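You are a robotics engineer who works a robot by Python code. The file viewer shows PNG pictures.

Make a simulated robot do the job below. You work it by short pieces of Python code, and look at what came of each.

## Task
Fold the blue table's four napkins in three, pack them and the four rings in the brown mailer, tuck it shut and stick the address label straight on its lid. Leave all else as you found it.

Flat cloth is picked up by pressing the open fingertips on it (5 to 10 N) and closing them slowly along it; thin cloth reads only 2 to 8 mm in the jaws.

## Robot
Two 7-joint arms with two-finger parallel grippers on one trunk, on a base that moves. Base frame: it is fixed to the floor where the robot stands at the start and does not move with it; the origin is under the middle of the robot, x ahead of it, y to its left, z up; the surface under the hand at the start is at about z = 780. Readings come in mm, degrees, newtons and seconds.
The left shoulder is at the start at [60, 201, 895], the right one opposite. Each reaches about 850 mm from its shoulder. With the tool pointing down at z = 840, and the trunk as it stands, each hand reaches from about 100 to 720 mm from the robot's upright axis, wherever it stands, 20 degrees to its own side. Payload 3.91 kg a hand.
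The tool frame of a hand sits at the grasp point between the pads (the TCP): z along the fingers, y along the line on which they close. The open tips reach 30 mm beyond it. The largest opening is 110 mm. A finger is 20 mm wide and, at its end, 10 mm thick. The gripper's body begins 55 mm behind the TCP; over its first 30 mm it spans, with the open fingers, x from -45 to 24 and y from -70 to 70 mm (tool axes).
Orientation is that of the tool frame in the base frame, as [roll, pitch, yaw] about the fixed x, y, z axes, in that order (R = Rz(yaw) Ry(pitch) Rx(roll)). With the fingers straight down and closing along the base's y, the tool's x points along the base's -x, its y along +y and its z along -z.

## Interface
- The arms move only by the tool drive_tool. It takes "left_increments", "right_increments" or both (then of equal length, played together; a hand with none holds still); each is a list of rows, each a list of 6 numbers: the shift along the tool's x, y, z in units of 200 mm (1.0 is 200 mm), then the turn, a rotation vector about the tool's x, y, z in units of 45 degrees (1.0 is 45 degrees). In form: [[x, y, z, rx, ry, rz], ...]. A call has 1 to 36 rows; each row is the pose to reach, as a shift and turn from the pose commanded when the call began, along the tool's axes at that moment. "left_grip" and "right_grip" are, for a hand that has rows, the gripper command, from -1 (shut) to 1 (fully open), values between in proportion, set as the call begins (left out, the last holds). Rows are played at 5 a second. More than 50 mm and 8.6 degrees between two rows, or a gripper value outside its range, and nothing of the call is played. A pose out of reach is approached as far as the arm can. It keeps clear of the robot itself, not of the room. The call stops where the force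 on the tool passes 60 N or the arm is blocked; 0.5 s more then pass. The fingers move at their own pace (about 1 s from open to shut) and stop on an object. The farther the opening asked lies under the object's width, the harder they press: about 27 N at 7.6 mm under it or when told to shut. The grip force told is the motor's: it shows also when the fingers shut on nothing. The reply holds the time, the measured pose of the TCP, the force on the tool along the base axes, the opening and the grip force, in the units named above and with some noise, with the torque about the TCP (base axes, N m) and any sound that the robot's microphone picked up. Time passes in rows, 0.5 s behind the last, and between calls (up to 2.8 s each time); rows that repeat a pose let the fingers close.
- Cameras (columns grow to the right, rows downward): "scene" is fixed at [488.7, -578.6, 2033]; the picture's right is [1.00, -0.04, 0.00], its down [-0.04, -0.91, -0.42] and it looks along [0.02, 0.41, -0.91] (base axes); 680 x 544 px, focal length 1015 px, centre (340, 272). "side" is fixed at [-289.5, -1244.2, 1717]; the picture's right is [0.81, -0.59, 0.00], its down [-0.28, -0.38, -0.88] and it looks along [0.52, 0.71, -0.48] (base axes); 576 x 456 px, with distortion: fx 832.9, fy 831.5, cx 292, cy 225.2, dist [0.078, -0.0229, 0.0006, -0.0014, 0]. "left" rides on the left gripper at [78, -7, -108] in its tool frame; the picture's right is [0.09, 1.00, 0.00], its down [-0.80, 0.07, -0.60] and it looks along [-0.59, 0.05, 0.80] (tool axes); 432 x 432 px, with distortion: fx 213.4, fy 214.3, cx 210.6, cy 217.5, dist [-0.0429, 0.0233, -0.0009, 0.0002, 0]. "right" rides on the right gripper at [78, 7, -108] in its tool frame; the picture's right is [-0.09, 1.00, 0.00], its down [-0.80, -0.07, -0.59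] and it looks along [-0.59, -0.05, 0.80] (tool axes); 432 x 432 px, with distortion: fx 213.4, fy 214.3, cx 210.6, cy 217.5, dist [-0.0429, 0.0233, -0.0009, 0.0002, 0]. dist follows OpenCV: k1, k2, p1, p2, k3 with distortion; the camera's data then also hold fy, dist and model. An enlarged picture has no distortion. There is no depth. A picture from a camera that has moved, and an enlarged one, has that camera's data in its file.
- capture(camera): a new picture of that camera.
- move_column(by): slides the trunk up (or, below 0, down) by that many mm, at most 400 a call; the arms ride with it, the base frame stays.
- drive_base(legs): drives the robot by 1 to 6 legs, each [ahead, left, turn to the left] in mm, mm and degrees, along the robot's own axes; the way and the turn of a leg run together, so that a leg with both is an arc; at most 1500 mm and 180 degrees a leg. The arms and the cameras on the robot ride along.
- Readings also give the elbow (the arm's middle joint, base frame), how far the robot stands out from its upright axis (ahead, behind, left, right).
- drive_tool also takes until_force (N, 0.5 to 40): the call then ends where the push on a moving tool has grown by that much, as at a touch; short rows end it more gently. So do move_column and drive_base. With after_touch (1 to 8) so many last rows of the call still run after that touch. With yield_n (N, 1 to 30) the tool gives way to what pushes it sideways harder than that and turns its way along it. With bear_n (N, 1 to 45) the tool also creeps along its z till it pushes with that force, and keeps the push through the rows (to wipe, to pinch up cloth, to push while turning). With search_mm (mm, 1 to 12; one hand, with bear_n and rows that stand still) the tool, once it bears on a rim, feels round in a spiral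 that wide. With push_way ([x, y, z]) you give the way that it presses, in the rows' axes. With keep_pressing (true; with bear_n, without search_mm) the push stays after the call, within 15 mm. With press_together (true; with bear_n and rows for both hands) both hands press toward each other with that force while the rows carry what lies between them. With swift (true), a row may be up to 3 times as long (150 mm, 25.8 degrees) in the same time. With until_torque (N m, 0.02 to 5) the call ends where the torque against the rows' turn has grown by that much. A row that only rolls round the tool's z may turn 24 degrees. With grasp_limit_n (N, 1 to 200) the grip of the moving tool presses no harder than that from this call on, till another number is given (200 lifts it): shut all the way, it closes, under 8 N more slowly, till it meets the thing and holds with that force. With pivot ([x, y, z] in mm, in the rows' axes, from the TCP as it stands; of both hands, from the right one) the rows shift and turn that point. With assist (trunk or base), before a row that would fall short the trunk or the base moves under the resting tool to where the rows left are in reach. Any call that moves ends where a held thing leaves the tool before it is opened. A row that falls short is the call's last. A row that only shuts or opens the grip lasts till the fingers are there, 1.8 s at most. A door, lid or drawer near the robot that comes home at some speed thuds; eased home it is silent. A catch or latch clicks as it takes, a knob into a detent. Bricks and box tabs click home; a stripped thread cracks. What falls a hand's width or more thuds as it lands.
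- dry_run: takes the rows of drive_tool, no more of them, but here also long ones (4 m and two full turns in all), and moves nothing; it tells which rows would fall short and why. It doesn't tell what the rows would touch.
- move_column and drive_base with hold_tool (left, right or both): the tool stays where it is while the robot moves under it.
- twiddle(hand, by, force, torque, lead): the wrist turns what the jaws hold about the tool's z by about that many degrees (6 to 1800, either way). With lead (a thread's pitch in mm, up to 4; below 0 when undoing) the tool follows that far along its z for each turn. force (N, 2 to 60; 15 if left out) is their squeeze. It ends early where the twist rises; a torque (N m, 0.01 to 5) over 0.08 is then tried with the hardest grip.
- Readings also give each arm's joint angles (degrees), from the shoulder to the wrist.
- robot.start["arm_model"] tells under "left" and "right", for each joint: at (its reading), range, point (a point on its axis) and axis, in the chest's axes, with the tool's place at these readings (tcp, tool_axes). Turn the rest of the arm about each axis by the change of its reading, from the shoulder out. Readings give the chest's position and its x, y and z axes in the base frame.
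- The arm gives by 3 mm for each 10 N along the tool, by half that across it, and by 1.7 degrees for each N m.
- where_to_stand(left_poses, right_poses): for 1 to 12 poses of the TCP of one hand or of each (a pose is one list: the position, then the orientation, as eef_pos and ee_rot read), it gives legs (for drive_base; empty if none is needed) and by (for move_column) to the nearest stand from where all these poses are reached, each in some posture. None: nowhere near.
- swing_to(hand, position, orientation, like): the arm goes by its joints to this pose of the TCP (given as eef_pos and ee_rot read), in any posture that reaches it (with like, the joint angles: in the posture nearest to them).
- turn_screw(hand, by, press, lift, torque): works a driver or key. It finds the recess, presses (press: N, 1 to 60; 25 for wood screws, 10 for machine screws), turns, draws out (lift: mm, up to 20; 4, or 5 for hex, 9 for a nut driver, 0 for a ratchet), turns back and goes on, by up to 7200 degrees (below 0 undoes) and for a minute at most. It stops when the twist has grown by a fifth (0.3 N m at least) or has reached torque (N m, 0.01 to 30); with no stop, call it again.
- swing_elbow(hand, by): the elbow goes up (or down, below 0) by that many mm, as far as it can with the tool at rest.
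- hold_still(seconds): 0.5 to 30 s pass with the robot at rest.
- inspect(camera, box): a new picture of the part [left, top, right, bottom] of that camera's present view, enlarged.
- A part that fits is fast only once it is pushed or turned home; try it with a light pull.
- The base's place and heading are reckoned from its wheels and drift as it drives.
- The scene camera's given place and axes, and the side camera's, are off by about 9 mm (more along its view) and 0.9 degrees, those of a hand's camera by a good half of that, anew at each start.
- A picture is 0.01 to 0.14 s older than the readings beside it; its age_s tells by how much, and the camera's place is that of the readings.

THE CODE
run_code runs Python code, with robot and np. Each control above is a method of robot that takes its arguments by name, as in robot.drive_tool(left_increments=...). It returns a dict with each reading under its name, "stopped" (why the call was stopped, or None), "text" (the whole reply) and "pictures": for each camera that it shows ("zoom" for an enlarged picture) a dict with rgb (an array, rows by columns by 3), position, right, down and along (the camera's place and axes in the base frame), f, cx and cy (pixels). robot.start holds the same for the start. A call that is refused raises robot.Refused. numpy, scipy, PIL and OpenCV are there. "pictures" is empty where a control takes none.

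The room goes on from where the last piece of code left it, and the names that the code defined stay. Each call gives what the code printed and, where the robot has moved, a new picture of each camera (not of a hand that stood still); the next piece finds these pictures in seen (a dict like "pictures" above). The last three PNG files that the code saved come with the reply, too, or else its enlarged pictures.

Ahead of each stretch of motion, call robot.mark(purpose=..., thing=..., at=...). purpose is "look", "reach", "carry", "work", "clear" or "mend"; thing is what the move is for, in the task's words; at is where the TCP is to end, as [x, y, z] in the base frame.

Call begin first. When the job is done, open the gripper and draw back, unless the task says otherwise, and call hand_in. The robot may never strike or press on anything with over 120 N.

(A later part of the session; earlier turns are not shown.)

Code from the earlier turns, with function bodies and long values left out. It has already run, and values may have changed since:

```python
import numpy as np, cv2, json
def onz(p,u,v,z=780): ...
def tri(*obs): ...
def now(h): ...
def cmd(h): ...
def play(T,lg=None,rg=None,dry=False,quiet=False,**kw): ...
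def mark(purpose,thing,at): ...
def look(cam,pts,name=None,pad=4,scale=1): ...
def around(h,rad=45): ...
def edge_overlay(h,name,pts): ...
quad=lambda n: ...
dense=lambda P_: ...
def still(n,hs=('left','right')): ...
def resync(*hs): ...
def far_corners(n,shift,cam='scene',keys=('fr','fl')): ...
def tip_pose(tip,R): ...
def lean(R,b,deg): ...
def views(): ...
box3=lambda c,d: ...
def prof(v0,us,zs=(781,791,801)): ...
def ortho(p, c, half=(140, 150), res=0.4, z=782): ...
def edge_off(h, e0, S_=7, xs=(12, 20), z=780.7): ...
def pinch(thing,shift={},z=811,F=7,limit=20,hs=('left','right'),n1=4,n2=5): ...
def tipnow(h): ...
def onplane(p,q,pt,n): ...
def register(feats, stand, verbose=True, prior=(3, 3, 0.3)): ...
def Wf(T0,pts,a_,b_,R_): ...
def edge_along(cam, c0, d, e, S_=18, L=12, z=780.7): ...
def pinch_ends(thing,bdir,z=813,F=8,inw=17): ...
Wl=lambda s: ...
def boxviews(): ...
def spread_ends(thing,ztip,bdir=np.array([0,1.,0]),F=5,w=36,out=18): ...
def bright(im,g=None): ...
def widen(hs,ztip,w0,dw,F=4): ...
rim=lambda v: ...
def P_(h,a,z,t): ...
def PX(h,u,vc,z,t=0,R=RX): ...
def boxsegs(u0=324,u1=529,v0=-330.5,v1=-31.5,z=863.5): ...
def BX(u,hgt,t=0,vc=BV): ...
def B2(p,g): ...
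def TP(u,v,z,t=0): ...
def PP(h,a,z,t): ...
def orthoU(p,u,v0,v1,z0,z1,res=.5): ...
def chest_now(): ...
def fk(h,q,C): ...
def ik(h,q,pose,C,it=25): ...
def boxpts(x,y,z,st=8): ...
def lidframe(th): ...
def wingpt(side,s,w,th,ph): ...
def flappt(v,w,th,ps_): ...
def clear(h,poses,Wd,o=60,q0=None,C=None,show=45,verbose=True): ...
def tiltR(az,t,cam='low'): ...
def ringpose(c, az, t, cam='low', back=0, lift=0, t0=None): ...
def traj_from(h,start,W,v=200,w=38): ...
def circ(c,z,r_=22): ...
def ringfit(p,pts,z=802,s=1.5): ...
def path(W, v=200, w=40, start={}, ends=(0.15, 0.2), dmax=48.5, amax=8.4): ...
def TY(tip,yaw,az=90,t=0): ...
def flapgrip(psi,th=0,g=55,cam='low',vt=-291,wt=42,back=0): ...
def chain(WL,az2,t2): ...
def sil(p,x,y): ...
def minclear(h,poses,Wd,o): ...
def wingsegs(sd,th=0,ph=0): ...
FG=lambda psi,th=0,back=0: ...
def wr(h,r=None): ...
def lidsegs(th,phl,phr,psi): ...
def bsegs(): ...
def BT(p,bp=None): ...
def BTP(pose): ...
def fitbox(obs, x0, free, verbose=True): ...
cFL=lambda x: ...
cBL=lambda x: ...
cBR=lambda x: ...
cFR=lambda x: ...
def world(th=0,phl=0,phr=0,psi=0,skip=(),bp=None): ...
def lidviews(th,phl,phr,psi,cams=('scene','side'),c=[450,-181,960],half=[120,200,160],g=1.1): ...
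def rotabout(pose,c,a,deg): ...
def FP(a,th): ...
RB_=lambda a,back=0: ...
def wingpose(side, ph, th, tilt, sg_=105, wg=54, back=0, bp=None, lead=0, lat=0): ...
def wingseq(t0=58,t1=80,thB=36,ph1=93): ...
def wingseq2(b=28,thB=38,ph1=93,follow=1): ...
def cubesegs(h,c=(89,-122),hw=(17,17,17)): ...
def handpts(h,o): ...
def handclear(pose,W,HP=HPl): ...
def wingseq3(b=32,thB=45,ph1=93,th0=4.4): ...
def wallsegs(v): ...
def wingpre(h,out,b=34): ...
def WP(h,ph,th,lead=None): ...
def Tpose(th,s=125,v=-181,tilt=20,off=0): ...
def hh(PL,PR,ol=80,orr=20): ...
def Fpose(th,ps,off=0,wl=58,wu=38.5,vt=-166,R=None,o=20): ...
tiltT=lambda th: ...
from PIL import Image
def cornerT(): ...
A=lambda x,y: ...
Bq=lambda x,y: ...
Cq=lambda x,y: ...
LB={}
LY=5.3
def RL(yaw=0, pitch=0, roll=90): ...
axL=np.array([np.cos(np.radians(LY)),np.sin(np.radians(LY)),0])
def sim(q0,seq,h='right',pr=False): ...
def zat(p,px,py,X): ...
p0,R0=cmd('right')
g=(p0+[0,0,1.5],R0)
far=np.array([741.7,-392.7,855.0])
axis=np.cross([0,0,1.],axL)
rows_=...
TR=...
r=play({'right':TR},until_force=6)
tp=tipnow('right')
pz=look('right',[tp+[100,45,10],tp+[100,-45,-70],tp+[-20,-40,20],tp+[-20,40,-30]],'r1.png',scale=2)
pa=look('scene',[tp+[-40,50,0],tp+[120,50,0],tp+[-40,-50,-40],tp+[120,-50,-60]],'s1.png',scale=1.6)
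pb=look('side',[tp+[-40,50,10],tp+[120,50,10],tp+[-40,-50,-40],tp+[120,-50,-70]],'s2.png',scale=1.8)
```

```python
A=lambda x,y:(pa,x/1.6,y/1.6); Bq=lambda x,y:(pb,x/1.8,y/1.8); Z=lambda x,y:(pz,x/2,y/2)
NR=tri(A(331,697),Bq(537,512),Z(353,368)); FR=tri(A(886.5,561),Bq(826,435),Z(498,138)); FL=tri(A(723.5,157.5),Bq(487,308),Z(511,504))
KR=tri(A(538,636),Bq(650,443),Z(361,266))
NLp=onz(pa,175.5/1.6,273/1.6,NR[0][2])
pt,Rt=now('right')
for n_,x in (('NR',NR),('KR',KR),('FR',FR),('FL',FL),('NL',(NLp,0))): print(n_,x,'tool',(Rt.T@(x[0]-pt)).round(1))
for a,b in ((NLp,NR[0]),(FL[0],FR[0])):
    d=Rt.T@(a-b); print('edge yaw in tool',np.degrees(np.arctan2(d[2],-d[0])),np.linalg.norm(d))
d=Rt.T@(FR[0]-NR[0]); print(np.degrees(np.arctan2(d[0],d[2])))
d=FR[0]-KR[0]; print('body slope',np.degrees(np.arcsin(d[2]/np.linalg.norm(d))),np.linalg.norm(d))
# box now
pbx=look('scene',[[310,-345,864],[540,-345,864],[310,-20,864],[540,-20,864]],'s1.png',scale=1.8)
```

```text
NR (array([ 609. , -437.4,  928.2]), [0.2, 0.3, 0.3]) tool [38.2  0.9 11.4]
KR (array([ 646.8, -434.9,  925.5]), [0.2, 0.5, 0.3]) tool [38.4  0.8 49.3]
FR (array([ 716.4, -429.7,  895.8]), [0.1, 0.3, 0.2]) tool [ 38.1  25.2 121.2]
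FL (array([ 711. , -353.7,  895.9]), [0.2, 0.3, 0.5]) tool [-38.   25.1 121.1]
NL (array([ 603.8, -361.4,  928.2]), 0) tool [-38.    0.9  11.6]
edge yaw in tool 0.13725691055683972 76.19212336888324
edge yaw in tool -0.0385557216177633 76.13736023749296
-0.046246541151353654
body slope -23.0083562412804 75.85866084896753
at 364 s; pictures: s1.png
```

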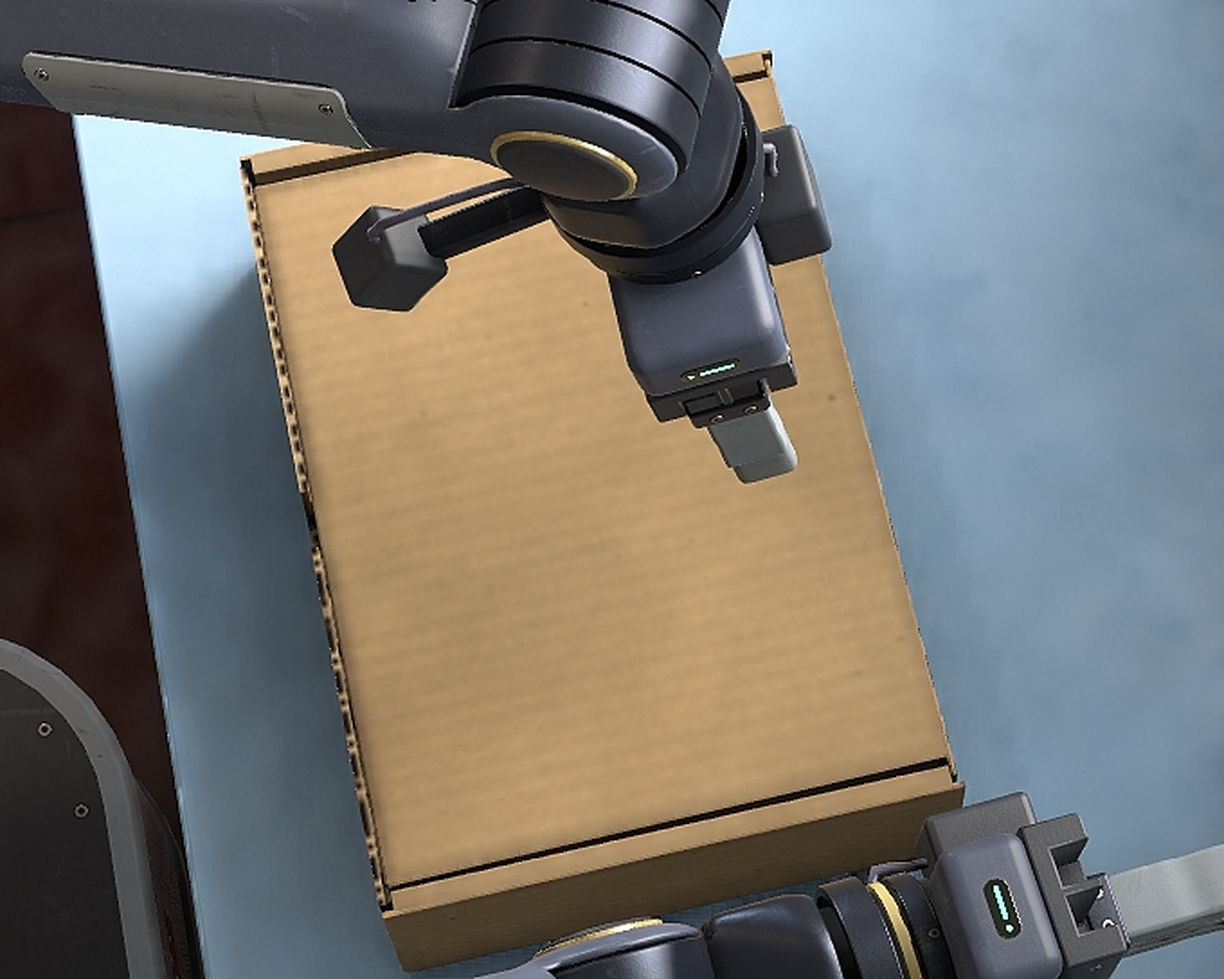

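```python
LC={k:onz(pbx,x/1.8,y/1.8,862.5) for k,(x,y) in dict(FL=(256,186),FR=(392,886),BR=(946,758),BL=(766,78)).items()}
for k,v in LC.items(): print(k,v)
ctr=np.mean(list(LC.values()),0)
e1=(LC['BL']+LC['BR']-LC['FL']-LC['FR'])/2; e2=(LC['FL']+LC['BL']-LC['FR']-LC['BR'])/2
ya=np.degrees(np.arctan2(e1[1],e1[0])); yb=np.degrees(np.arctan2(-e2[0],e2[1])); print(ctr,ya,yb)
YAW=0.35*ya+0.65*yb
eu=np.array([np.cos(np.radians(YAW)),np.sin(np.radians(YAW)),0])
ZL=862.5
FAR=np.array([ctr[0],ctr[1],ZL])+57*eu
def lay(beta,p,dz=0):
    R=RL(YAW,p); K=FAR+[0,0,dz+0.4]-76*(np.cos(np.radians(beta))*eu-np.array([0,0,np.sin(np.radians(beta))]))
    return (K-R@np.array([0,0.5,49.3]),R)
hovR=lay(26.5,8,10)
print('hover tip',hovR[0]+30*hovR[1][:,2])
TRc=path({'right':[tip_pose(np.array([520,-330,934.]),RL(2,5)),tip_pose(np.array([415,-235,932.]),RL(YAW,6)),tip_pose(hovR[0]+30*hovR[1][:,2]+[0,-6,11],RL(YAW,7.5)),hovR]},v=150,w=30,ends=(0.25,0.1))['right']
hovL=tip_pose(np.array([FAR[0]-14,FAR[1],948.]),TY(np.zeros(3),YAW,180,2)[1])
TLc=path({'left':[hovL]},v=30,w=10)['left']; TLc+= [TLc[-1]]*(len(TRc)-len(TLc))
BP=np.array([-3.8,0,0.]); W=world(90,90,90,90); C=chest_now()
qr=np.array(r['right_joint angles'],float)
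TRl=[lay(b,p,dz) for b,p,dz in [(27,9,6),(28,10.5,2),(27,13,0),(23,16.5,0),(18,20,0),(13,23.5,0),(8.5,26.5,0),(5,29,0),(2.5,30.5,0),(1,31,0)]]
sim(qr,TRc+TRl); clear('right',TRc+TRl,W,o=0)
print(np.round([p+30*R[:,2] for p,R in TRc+TRl],1))
pressL=tip_pose(np.array([FAR[0]-14,FAR[1],ZL]),hovL[1])
print(hh(TLc,TRc,36,0),hh([pressL],[TRl[-1]],36,0))
clear('left',TLc+path({'left':[pressL]},start={'left':hovL})['left'],W,o=36)
play({'left':TLc,'right':TRc},dry=True)
```

```text
FL [323.1 -45.7 862.5]
FR [ 326.  -321.2  862.5]
BR [ 523.  -318.8  862.5]
BL [520.4 -42.7 862.5]
[ 423.1 -182.1  862.5] 0.782590921092888 0.5706997079231766
hover tip [ 393.1 -182.4  910. ]
[ -14   25  -15  100   -5  -29 -100] end [ -58   17   -7  119   96  -50 -166] elb [  46. -418. 1148.] minmarg 6.0 j 7 elb z min 1119.0 min|j6| 30.0 max step 7.0 err 0.1
right 23 rows ikerr 0.1 q end [-58, 17, -7, 119, 96, -50, -166] qmin [-62, 11, -21, 102, -2, -64, -166] qmax [-17, 24, -7, 130, 96, -30, -102] elbow [  46. -418. 1148.] 
     [('finger', 'lid', 3, 22), ('body', 'box', 19, 12), ('body', 'lid', 22, 9), ('body', 'wing right', 22, 4), ('body', 'flap', 22, 9), ('finger', 'flap', 27, 22), ('finger', 'box', 28, 22), ('link', 'box', 42, 5), ('link', 'lid', 42, 7), ('link', 'flap', 42, 7), ('link', 'wing right', 43, 5)]
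[[ 613.8 -391.1  928.8]
 [ 596.8 -380.7  930.2]
 [ 576.  -367.8  931.7]
 [ 553.4 -353.3  933.1]
 [ 530.9 -337.9  933.9]
 [ 509.6 -322.3  933.9]
 [ 486.4 -304.8  933.8]
 [ 462.2 -285.4  933.5]
 [ 439.4 -264.4  933.1]
 [ 420.  -242.1  932.3]
 [ 403.7 -214.9  929.4]
 [ 393.2 -189.3  921.6]
 [ 393.1 -182.4  910. ]
 [ 393.4 -182.4  906.9]
 [ 394.2 -182.4  904.6]
 [ 393.7 -182.4  902.2]
 [ 391.8 -182.5  898.6]
 [ 389.9 -182.5  893.5]
 [ 388.6 -182.5  888.2]
 [ 387.9 -182.5  883.2]
 [ 387.8 -182.5  879.3]
 [ 387.8 -182.5  876.4]
 [ 387.9 -182.5  874.6]]
(np.float64(42.5), 9, 'finger', 'finger') (np.float64(38.9), 0, 'camera', 'body')
left 17 rows ikerr 0.1 q end [-40, 45, -18, 55, -6, 89, 27] qmin [-42, 43, -19, 33, -9, 89, 25] qmax [-39, 48, -18, 55, -6, 107, 27] elbow [ 178.  -44. 1093.] 
     [('finger', 'lid', 1, 16)]
13 rows: every row is in reach
at 364 s; pictures: scene, side
```

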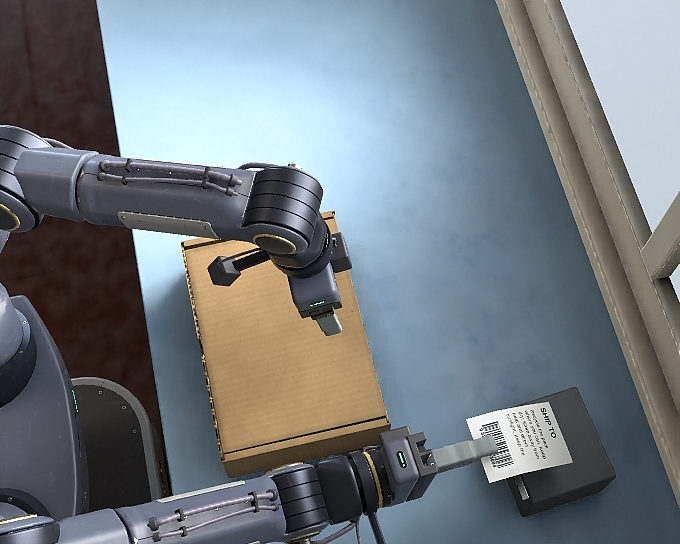

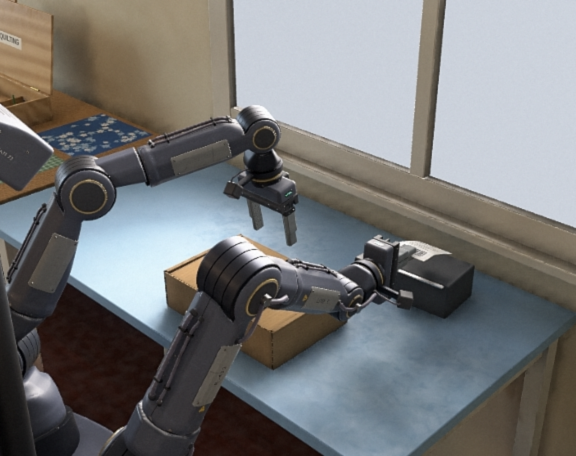

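```python
hovL=tip_pose(np.array([FAR[0]-12,FAR[1],942.]),TY(np.zeros(3),YAW,180,6)[1])
TLc=path({'left':[hovL]},v=20,w=10)['left']; TLc+= [TLc[-1]]*(len(TRc)-len(TLc))
play({'right':TRc+TRl},dry=True)
mark('carry','address label',hovR[0])
r=play({'left':TLc,'right':TRc},lg=36)
print(wr('right'),tipnow('right'))
tp=tipnow('right')
pz=look('right',[tp+[100,45,10],tp+[100,-45,-60],tp+[-20,-40,20],tp+[-20,40,-50]],'r1.png',scale=2)
pa=look('scene',[[310,-345,864],[540,-345,864],[310,-20,864],[540,-20,864]],'s1.png',scale=1.8)
pl=robot.inspect(camera='left',box=[90,0,340,250])['pictures']['zoom']; Image.fromarray(pl['rgb']).resize((864,864),Image.BICUBIC).save('l1.png')
```

```text
23 rows: every row is in reach
t 367.3 stopped None base [-33.3, -195.4, 9.7] chest z 814.9
  left [ 465.7 -181.   971.5] z-ax [0.11, -0.0, -0.99] F [ 0.2  0.4 -0.5] open 36.1 grip 0.1 elb [ 171.  -48. 1096.] q [-42, 44, -19, 42, -8, 99, 26]
  right [ 362.7 -182.5  913.7] z-ax [0.99, 0.01, -0.14] F [1.9 0.2 0.5] open 0.3 grip 14.3 elb [  51. -394. 1148.] q [-61, 21, -8, 127, 66, -64, -138]
  > left joints allow a turn about the tool's z of: [210.0, -160.0]
  > right joints allow a turn about the tool's z of: [310.0, -30.0]
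([1.86, 0.19, 0.5], [-0.023, 0.105, -0.01]) [ 393.1 -182.4  910. ]
at 367 s; pictures: scene, right, left, side, r1.png, s1.png, l1.png
```

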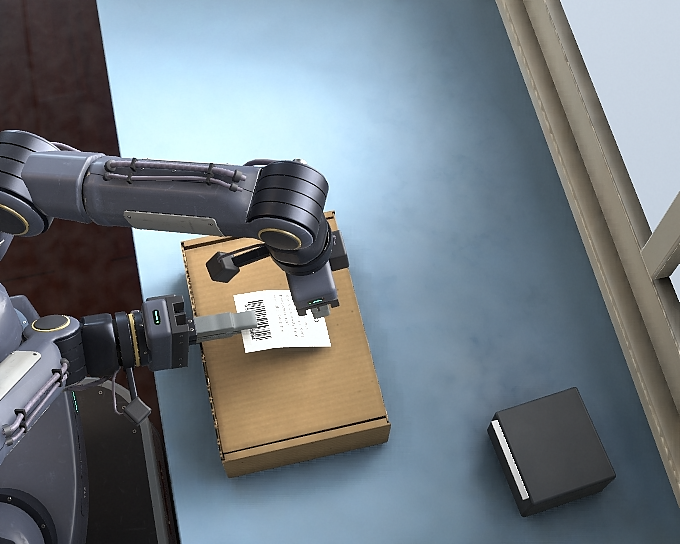

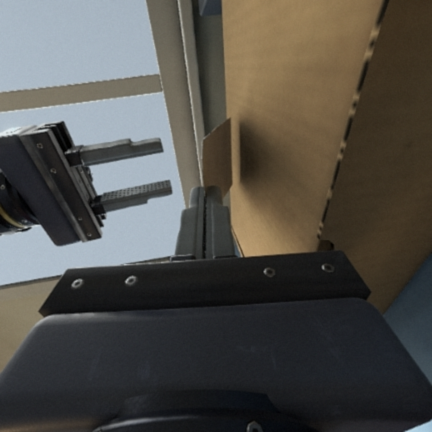

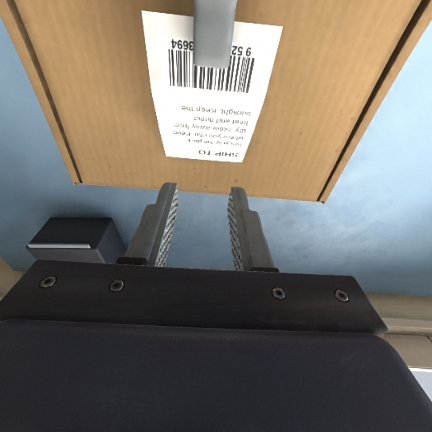

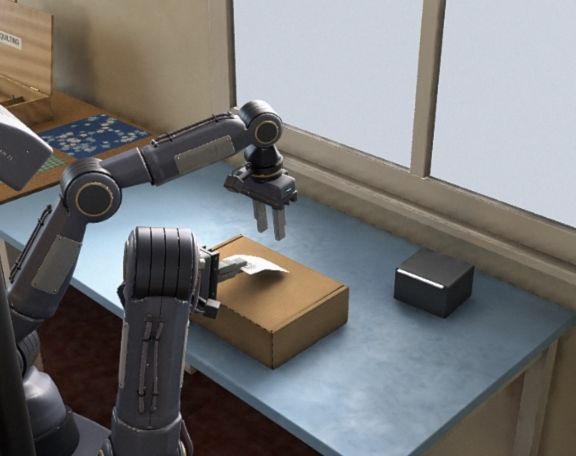

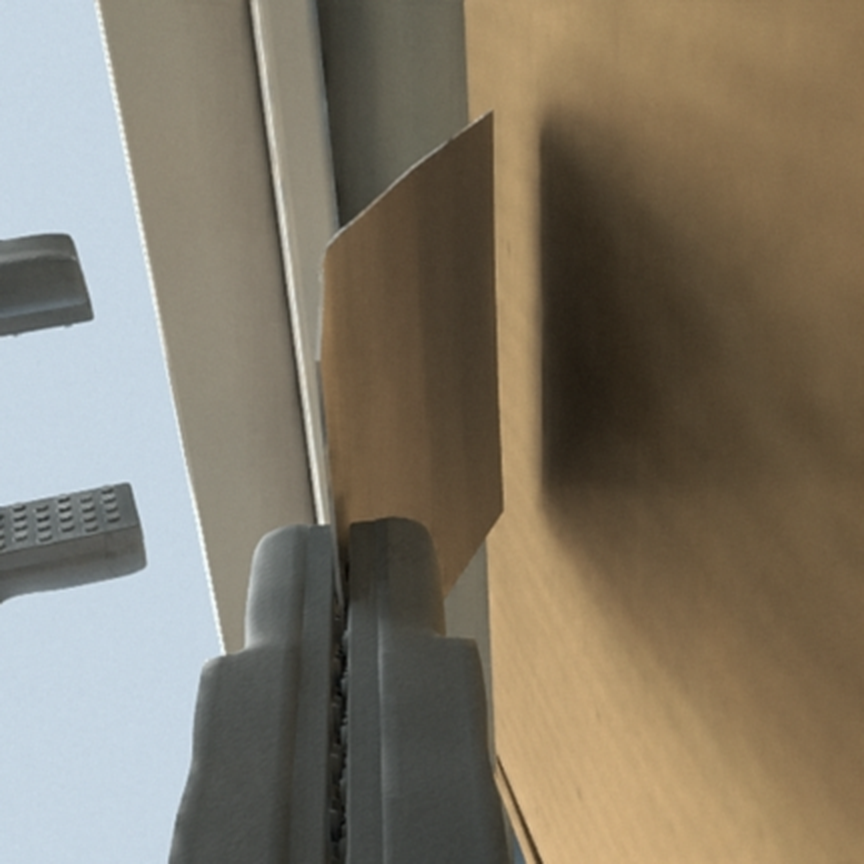

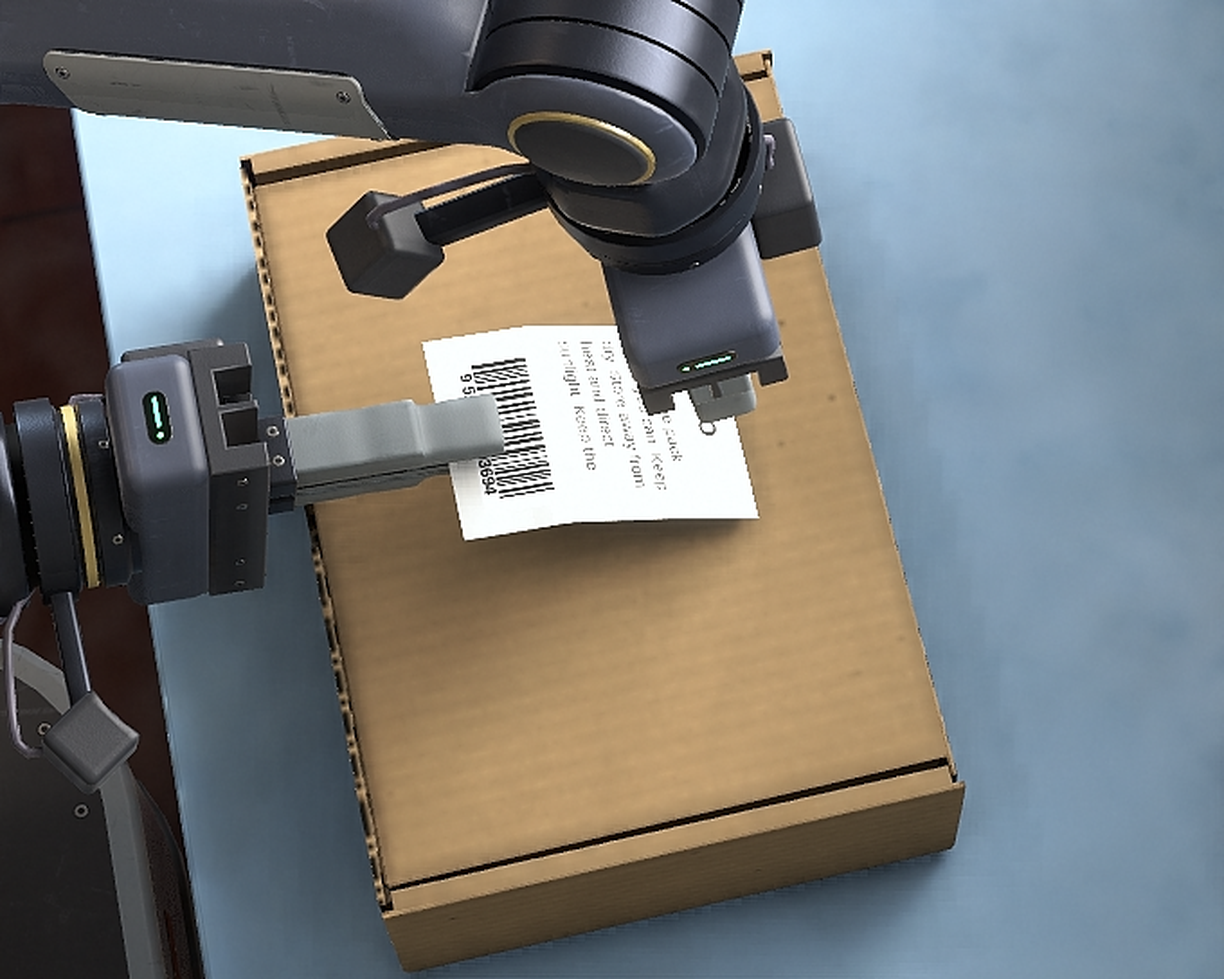

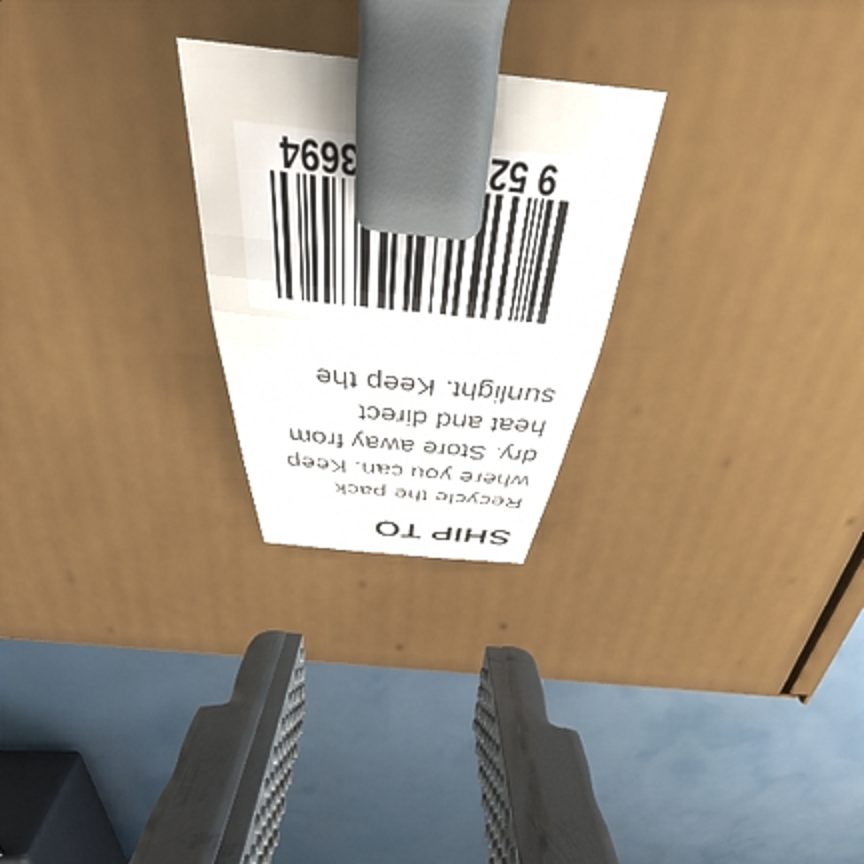

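```python
Lz=lambda x,y,z: onz(pl,x/2,y/2,z)
a,b=Lz(264,543,873),Lz(523,563,873); print(a,b,np.degrees(np.arctan2(-(b-a)[0],(b-a)[1])),np.linalg.norm(b-a))
a,b=Lz(177,38,912),Lz(667,93,912); print(a,b,np.degrees(np.arctan2(-(b-a)[0],(b-a)[1])),np.linalg.norm(b-a))
a,b=Lz(0,637,863),Lz(780,694,863); print(a,b,np.degrees(np.arctan2(-(b-a)[0],(b-a)[1])))
print(tri((pa,758/1.8,517/1.8),(pl,132,271.5),(pz,493/2,111/2)))
```

```text
[ 512.5 -141.4  873. ] [497.9 -66.6 873. ] 11.02173144868574 76.197626103691
[ 410.3 -161.6  912. ] [395.8 -85.6 912. ] 10.803382576821129 77.35275837094505
[ 577.1 -224.5  863. ] [525.8  43.1 863. ] 10.832707497521268
(array([ 502.7, -188.4,  856. ]), [33.4, 49.0, 25.2])
at 367 s; pictures: none, as the robot has not moved
```

```python
RLp=TY(np.zeros(3),YAW,180,0.5)[1]
pL=np.array([FAR[0]-15,FAR[1],ZL])
TLc=path({'left':[tip_pose(pL+[0,0,9],RLp)]},v=45,w=10,ends=(0.2,0.3))['left']
print(len(TLc),len(TRl))
n=max(len(TLc),len(TRl)); TLc=[cmd('left')]*(n-len(TLc))+TLc; TRl2=TRl+[TRl[-1]]*(n-len(TRl))
print(hh(TLc,TRl2,36,0)); print(np.round([(p+30*R[:,2])[2] for p,R in TLc]))
mark('carry','address label',TRl[-1][0])
r=play({'left':TLc,'right':TRl2})
print(wr('left'),wr('right'),tipnow('right'))
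tp=tipnow('right')
pz=look('right',[tp+[100,45,20],tp+[100,-45,-20],tp+[-20,-40,30],tp+[-20,40,-20]],'r1.png',scale=2)
pb=look('side',[[350,-130,890],[490,-130,890],[350,-230,860],[490,-230,860]],'s2.png',scale=1.8)
```

```text
11 10
(np.float64(48.7), 10, 'camera', 'body')
[938. 933. 926. 918. 909. 901. 892. 885. 879. 874. 871.]
t 369.8 stopped None base [-33.3, -195.4, 9.7] chest z 814.9
  left [ 465.8 -181.   900.9] z-ax [0.01, 0.0, -1.0] F [ 0.1  0.3 -0.6] open 36.1 grip 0.1 elb [ 181.  -46. 1090.] q [-39, 46, -18, 52, -6, 93, 26]
  right [ 362.  -182.1  890. ] z-ax [0.86, 0.01, -0.51] F [1.7 0.6 0.4] open 0.3 grip 14.3 elb [  46. -419. 1147.] q [-58, 17, -5, 119, 95, -50, -166]
  > left joints allow a turn about the tool's z of: [210.0, -160.0]
  > right joints allow a turn about the tool's z of: [340.0, 0.0]
([0.05, 0.3, -0.6], [-0.059, 0.01, -0.01]) ([1.73, 0.62, 0.4], [-0.032, 0.168, -0.07]) [ 387.9 -182.5  874.6]
at 370 s; pictures: scene, right, left, side, r1.png, s2.png
```

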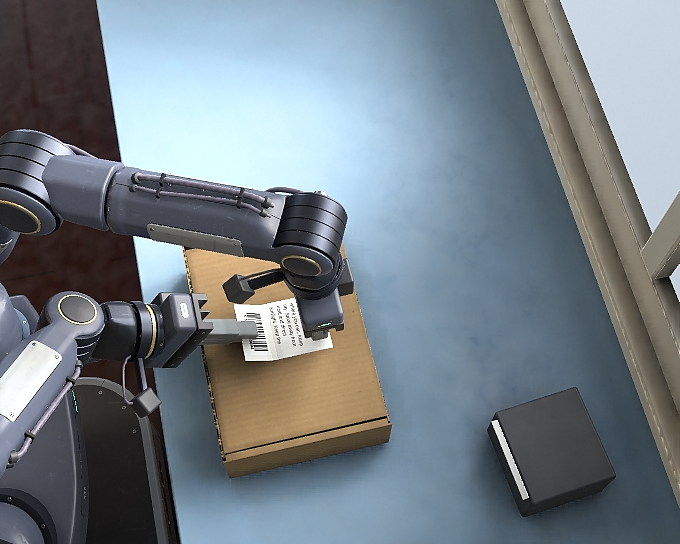

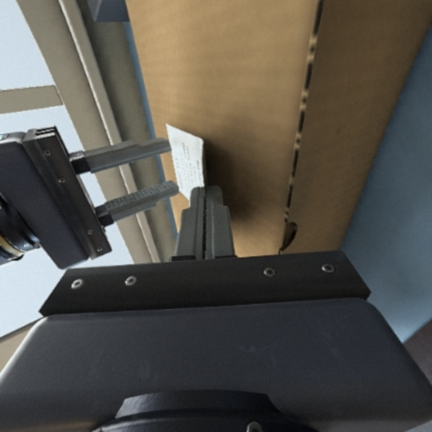

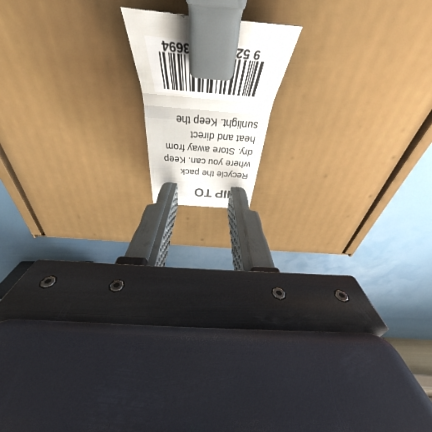

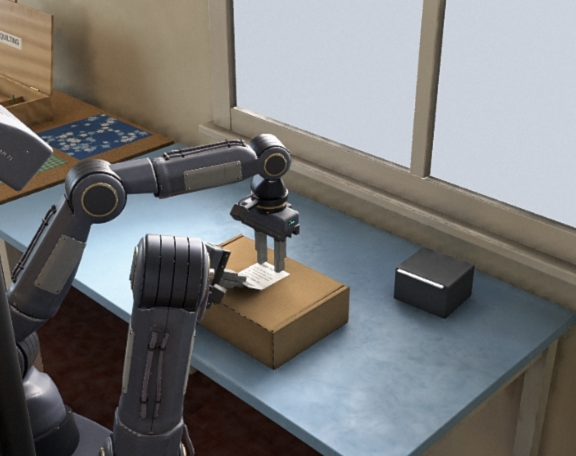

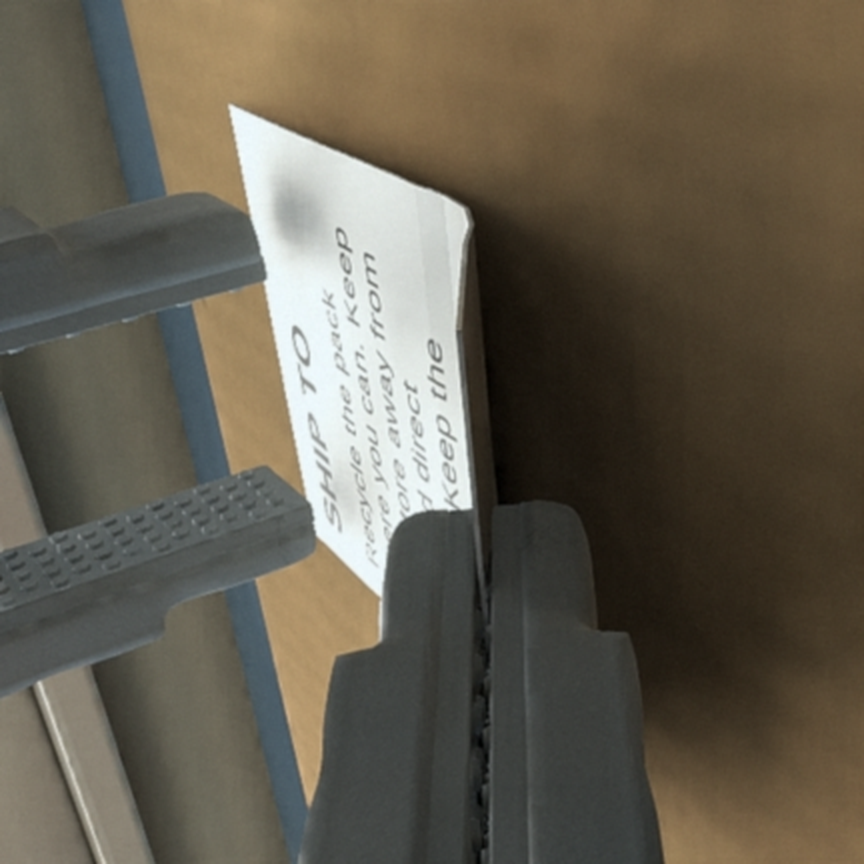

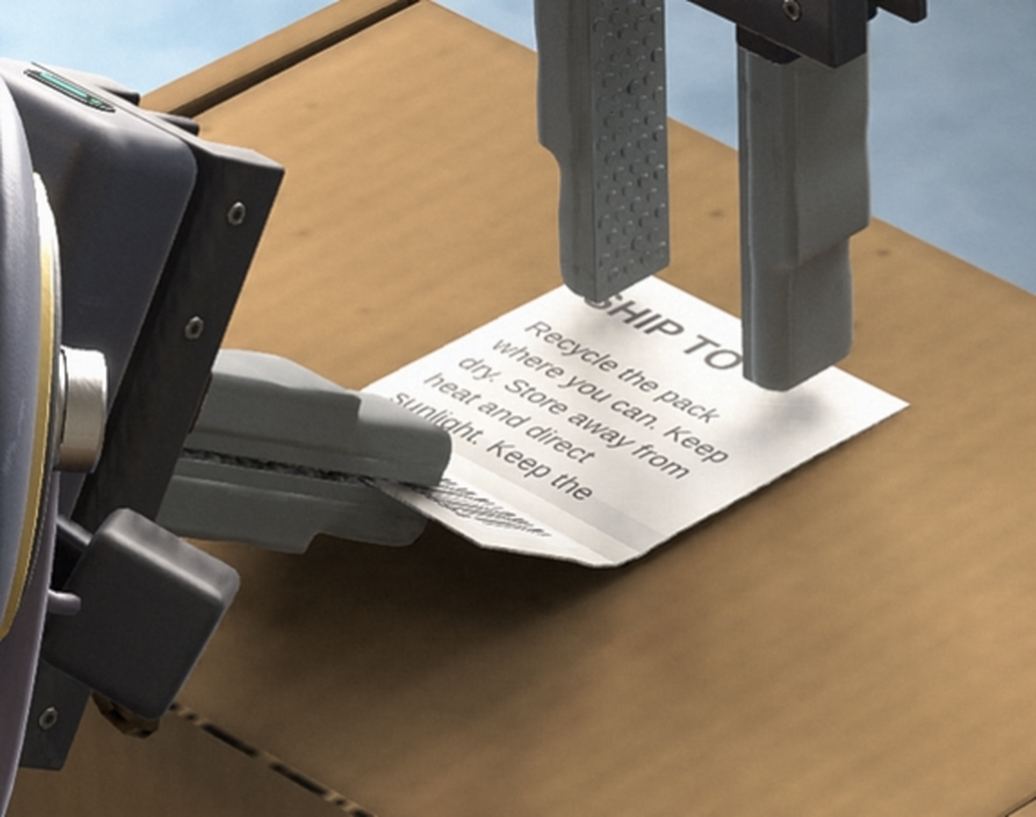

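```python
Bq=lambda x,y:(pb,x/1.8,y/1.8); Z=lambda x,y:(pz,x/2,y/2)
KRm=tri(Bq(618,567),Z(469,215)); FRm=tri(Bq(909,405),Z(230,104)); print(KRm,FRm)
gap=float(np.clip(KRm[0][2]-FRm[0][2],0,2.5)); print(gap)
pR,RR=cmd('right')
dz=[6.5,4,2,0.5,-0.8,-1.8,-2.5,-2.5,-2.5]
TLc=[tip_pose(pL+[0,0,d],RLp) for d in dz]
TRc=[(pR-[0,0,gap*min(1,(i+1)/2)],RR) for i in range(len(dz))]
mark('work','address label',TLc[-1][0])
r=play({'left':TLc,'right':TRc},until_force=15)
print(wr('left'),wr('right'),tipnow('left'),r['text'].split('chest axes')[-1])
tp=tipnow('right')
pz=look('right',[tp+[100,45,20],tp+[100,-45,-20],tp+[-20,-40,30],tp+[-20,40,-20]],'r1.png',scale=2)
pb=look('side',[[350,-130,890],[490,-130,890],[350,-230,860],[490,-230,860]],'s2.png',scale=1.8)
```

```text
(array([ 406.7, -218.1,  861.6]), [0.1, 0.1]) (array([ 480.5, -218.9,  862.8]), [0.2, 0.2])
0.0
t 371.8 stopped None base [-33.3, -195.4, 9.7] chest z 814.9
  left [ 465.3 -181.2  893.2] z-ax [0.02, 0.0, -1.0] F [-0.1  0.6  7.9] open 36.1 grip 0.1 elb [ 180.  -44. 1091.] q [-39, 45, -18, 54, -6, 91, 27]
  right [ 361.9 -182.1  889.7] z-ax [0.86, 0.01, -0.52] F [ 1.3  0.4 -1.6] open 0.3 grip 13.8 elb [  46. -419. 1147.] q [-57, 17, -5, 119, 96, -50, -166]
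  > left joints allow a turn about the tool's z of: [210.0, -160.0]
  > right joints allow a turn about the tool's z of: [340.0, 0.0]
([-0.1, 0.63, 7.9], [-0.061, -0.061, 0.0]) ([1.28, 0.39, -1.6], [-0.034, 0.219, -0.06]) [ 465.1 -181.5  860. ] : [[0.9864, 0.1645, -0.0013], [-0.1645, 0.9864, 0.0002], [0.0013, 0.0, 1.0]]
at 372 s; pictures: scene, left, side, r1.png, s2.png
```

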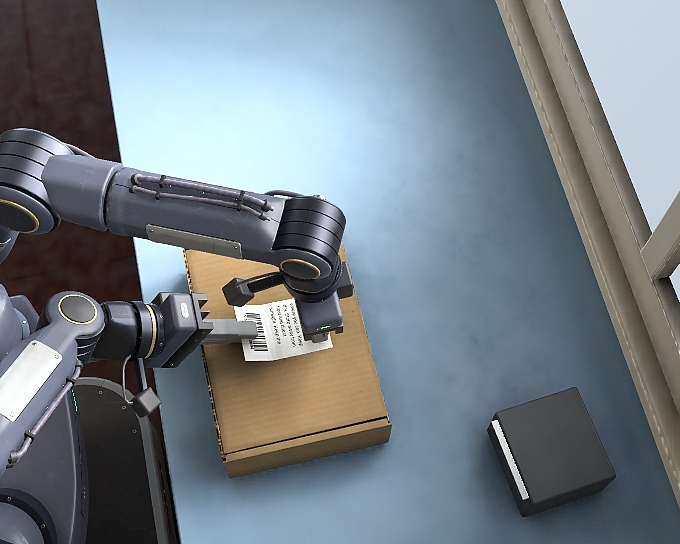

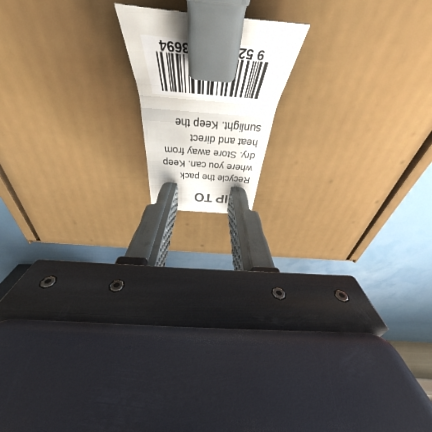

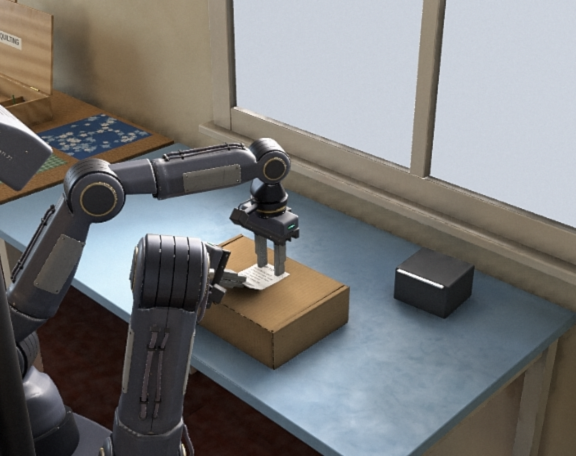

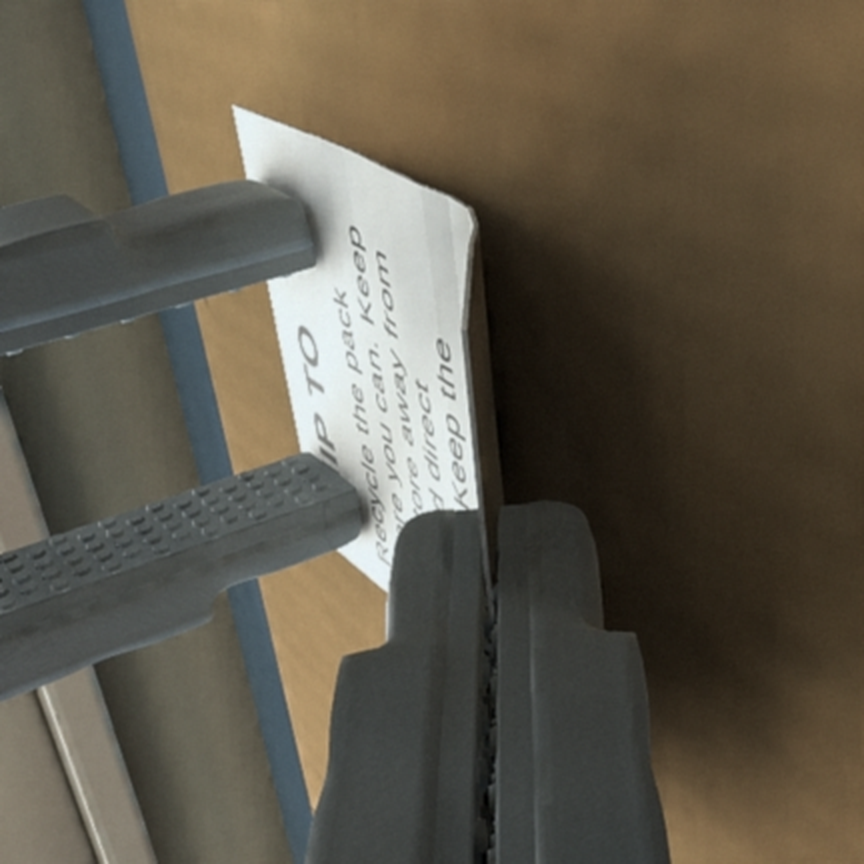

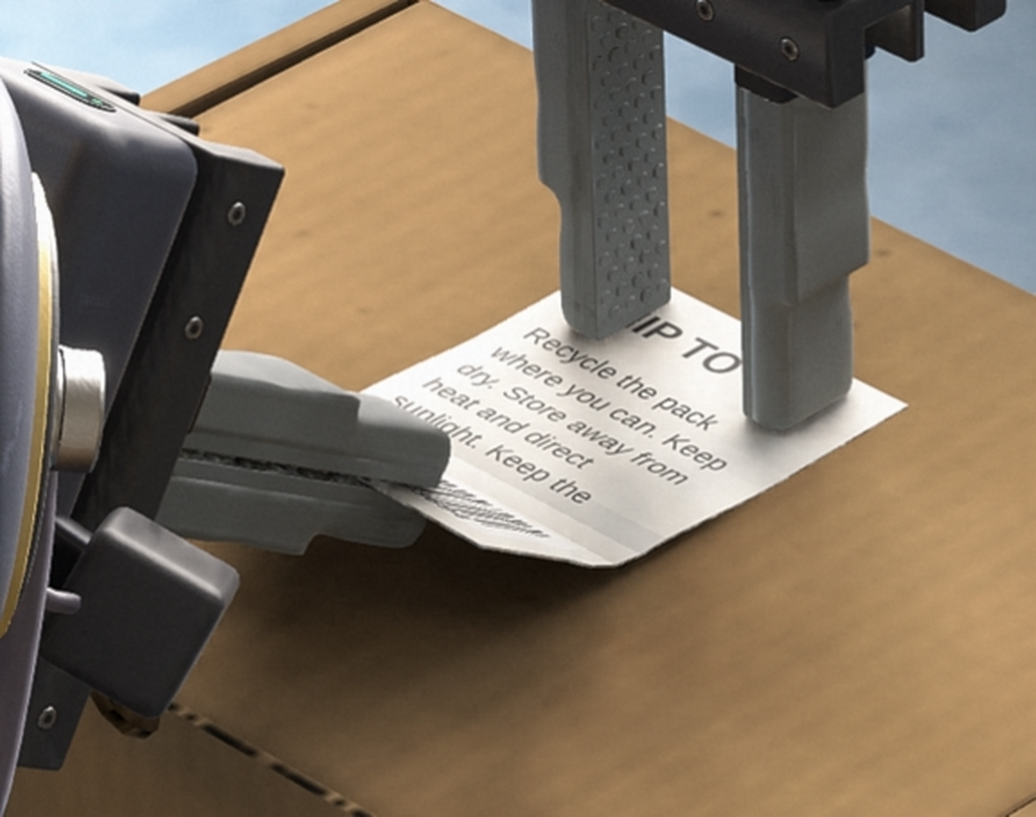

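```python
pR,RR=cmd('right'); yR=RR[:,1]; zR=RR[:,2]; C=chest_now()
a1=(pR-1.0*yR,RR); a2=(pR-3*yR,RR)
outp=[(pR-2*yR-14*zR,RR),(pR+1*yR-30*zR,RL(YAW,29,88)),tip_pose(np.array([335,-225,920.]),RL(4,22,84)),tip_pose(np.array([335,-300,965.]),RL(10,14,80))]
TRo=[a1,a2,a2]+path({'right':outp},v=110,w=30,start={'right':a2},ends=(0.15,0.2))['right']
sim(np.array(r['right_joint angles'],float),TRo,pr=False); clear('right',TRo,W,o=10)
print(np.round([p+30*R[:,2] for p,R in TRo],0)); print(hh([cmd('left')]*len(TRo),TRo,36,10))
play({'right':TRo},dry=True)
```

```text
[ -57   17   -5  119   96  -50 -166] end [ -58  -21  -10  137   82  -43 -170] elb [ -71. -587. 1078.] minmarg 2.0 j 7 elb z min 1078.0 min|j6| 43.0 max step 6.0 err 0.2
right 13 rows ikerr 0.2 q end [-58, -21, -10, 137, 82, -43, -170] qmin [-62, -21, -10, 118, 82, -56, -170] qmax [-57, 17, -3, 137, 97, -43, -159] elbow [ -71. -587. 1078.] 
     [('finger', 'lid', 2, 0), ('finger', 'flap', 23, 4), ('finger', 'box', 23, 4), ('body', 'box', 33, 1), ('body', 'flap', 37, 1), ('body', 'lid', 41, 0)]
[[ 388. -182.  875.]
 [ 389. -182.  877.]
 [ 389. -182.  877.]
 [ 382. -183.  881.]
 [ 365. -183.  888.]
 [ 350. -190.  899.]
 [ 339. -208.  910.]
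 [ 335. -227.  921.]
 [ 335. -244.  932.]
 [ 335. -262.  943.]
 [ 335. -280.  953.]
 [ 335. -293.  961.]
 [ 335. -300.  965.]]
(np.float64(37.8), 1, 'camera', 'body')
13 rows: every row is in reach
at 372 s; pictures: scene, side
```

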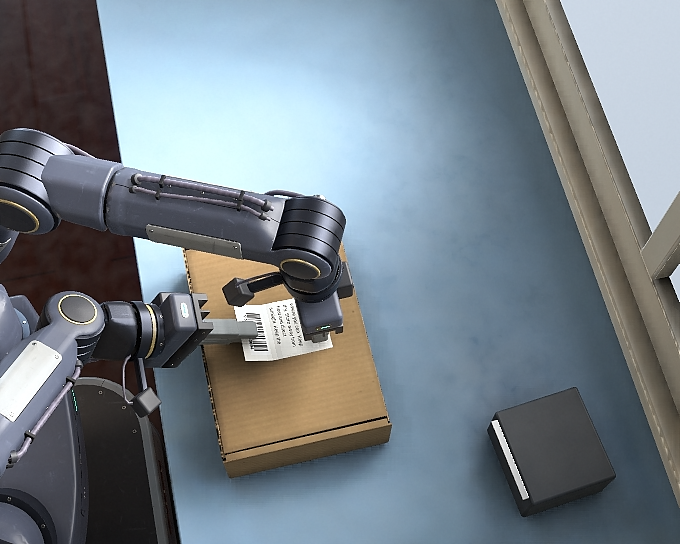

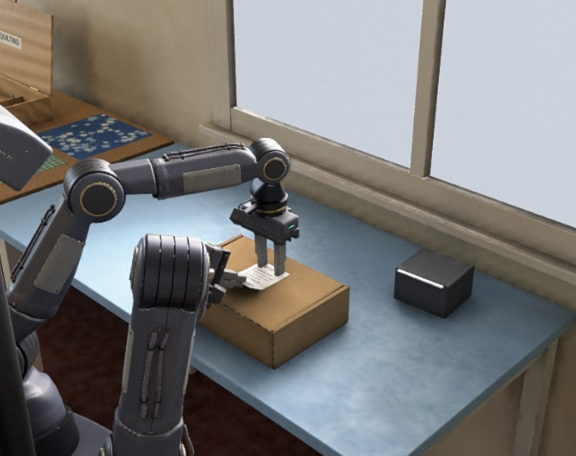

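```python
TRo=[a1,a2,a2,(pR-2.5*yR-6*zR,RR),(pR-2*yR-16*zR,RL(YAW,30.5,90)),(pR-0.5*yR-28*zR,RL(YAW,29,88)),(pR+1*yR-40*zR,RL(YAW+1,27,85))]
sim(np.array(r['right_joint angles'],float),TRo)
mark('clear','address label',TRo[-1][0])
r=play({'right':TRo},rg=10)
print(wr('left'),wr('right'))
pb=look('side',[[350,-130,890],[490,-130,890],[350,-230,860],[490,-230,860]],'s2.png',scale=1.8)
pz=look('right',[[360,-140,880],[490,-140,880],[360,-225,860],[490,-225,860]],'r1.png',scale=2)
```

```text
[ -57   17   -5  119   96  -50 -166] end [ -62   12   -3  123   94  -56 -159] elb [  27. -439. 1147.] minmarg 4.0 j 7 elb z min 1147.0 min|j6| 50.0 max step 5.0 err 0.2
t 374.2 stopped None base [-33.3, -195.4, 9.7] chest z 814.9
  left [ 465.2 -181.2  893.2] z-ax [0.02, 0.0, -1.0] F [-0.8  0.8  8. ] open 36.1 grip 0.2 elb [ 180.  -44. 1091.] q [-39, 45, -18, 53, -6, 91, 27]
  right [ 326.6 -183.7  909. ] z-ax [0.89, 0.03, -0.46] F [1.6 0.2 0.3] open 10.4 grip 0.1 elb [  27. -441. 1147.] q [-62, 12, -3, 123, 95, -56, -159]
  > right joints allow a turn about the tool's z of: [330.0, -10.0]
([-0.77, 0.84, 8.0], [-0.068, -0.039, 0.02]) ([1.56, 0.24, 0.3], [-0.037, 0.138, -0.03])
at 374 s; pictures: scene, right, side, s2.png, r1.png
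```

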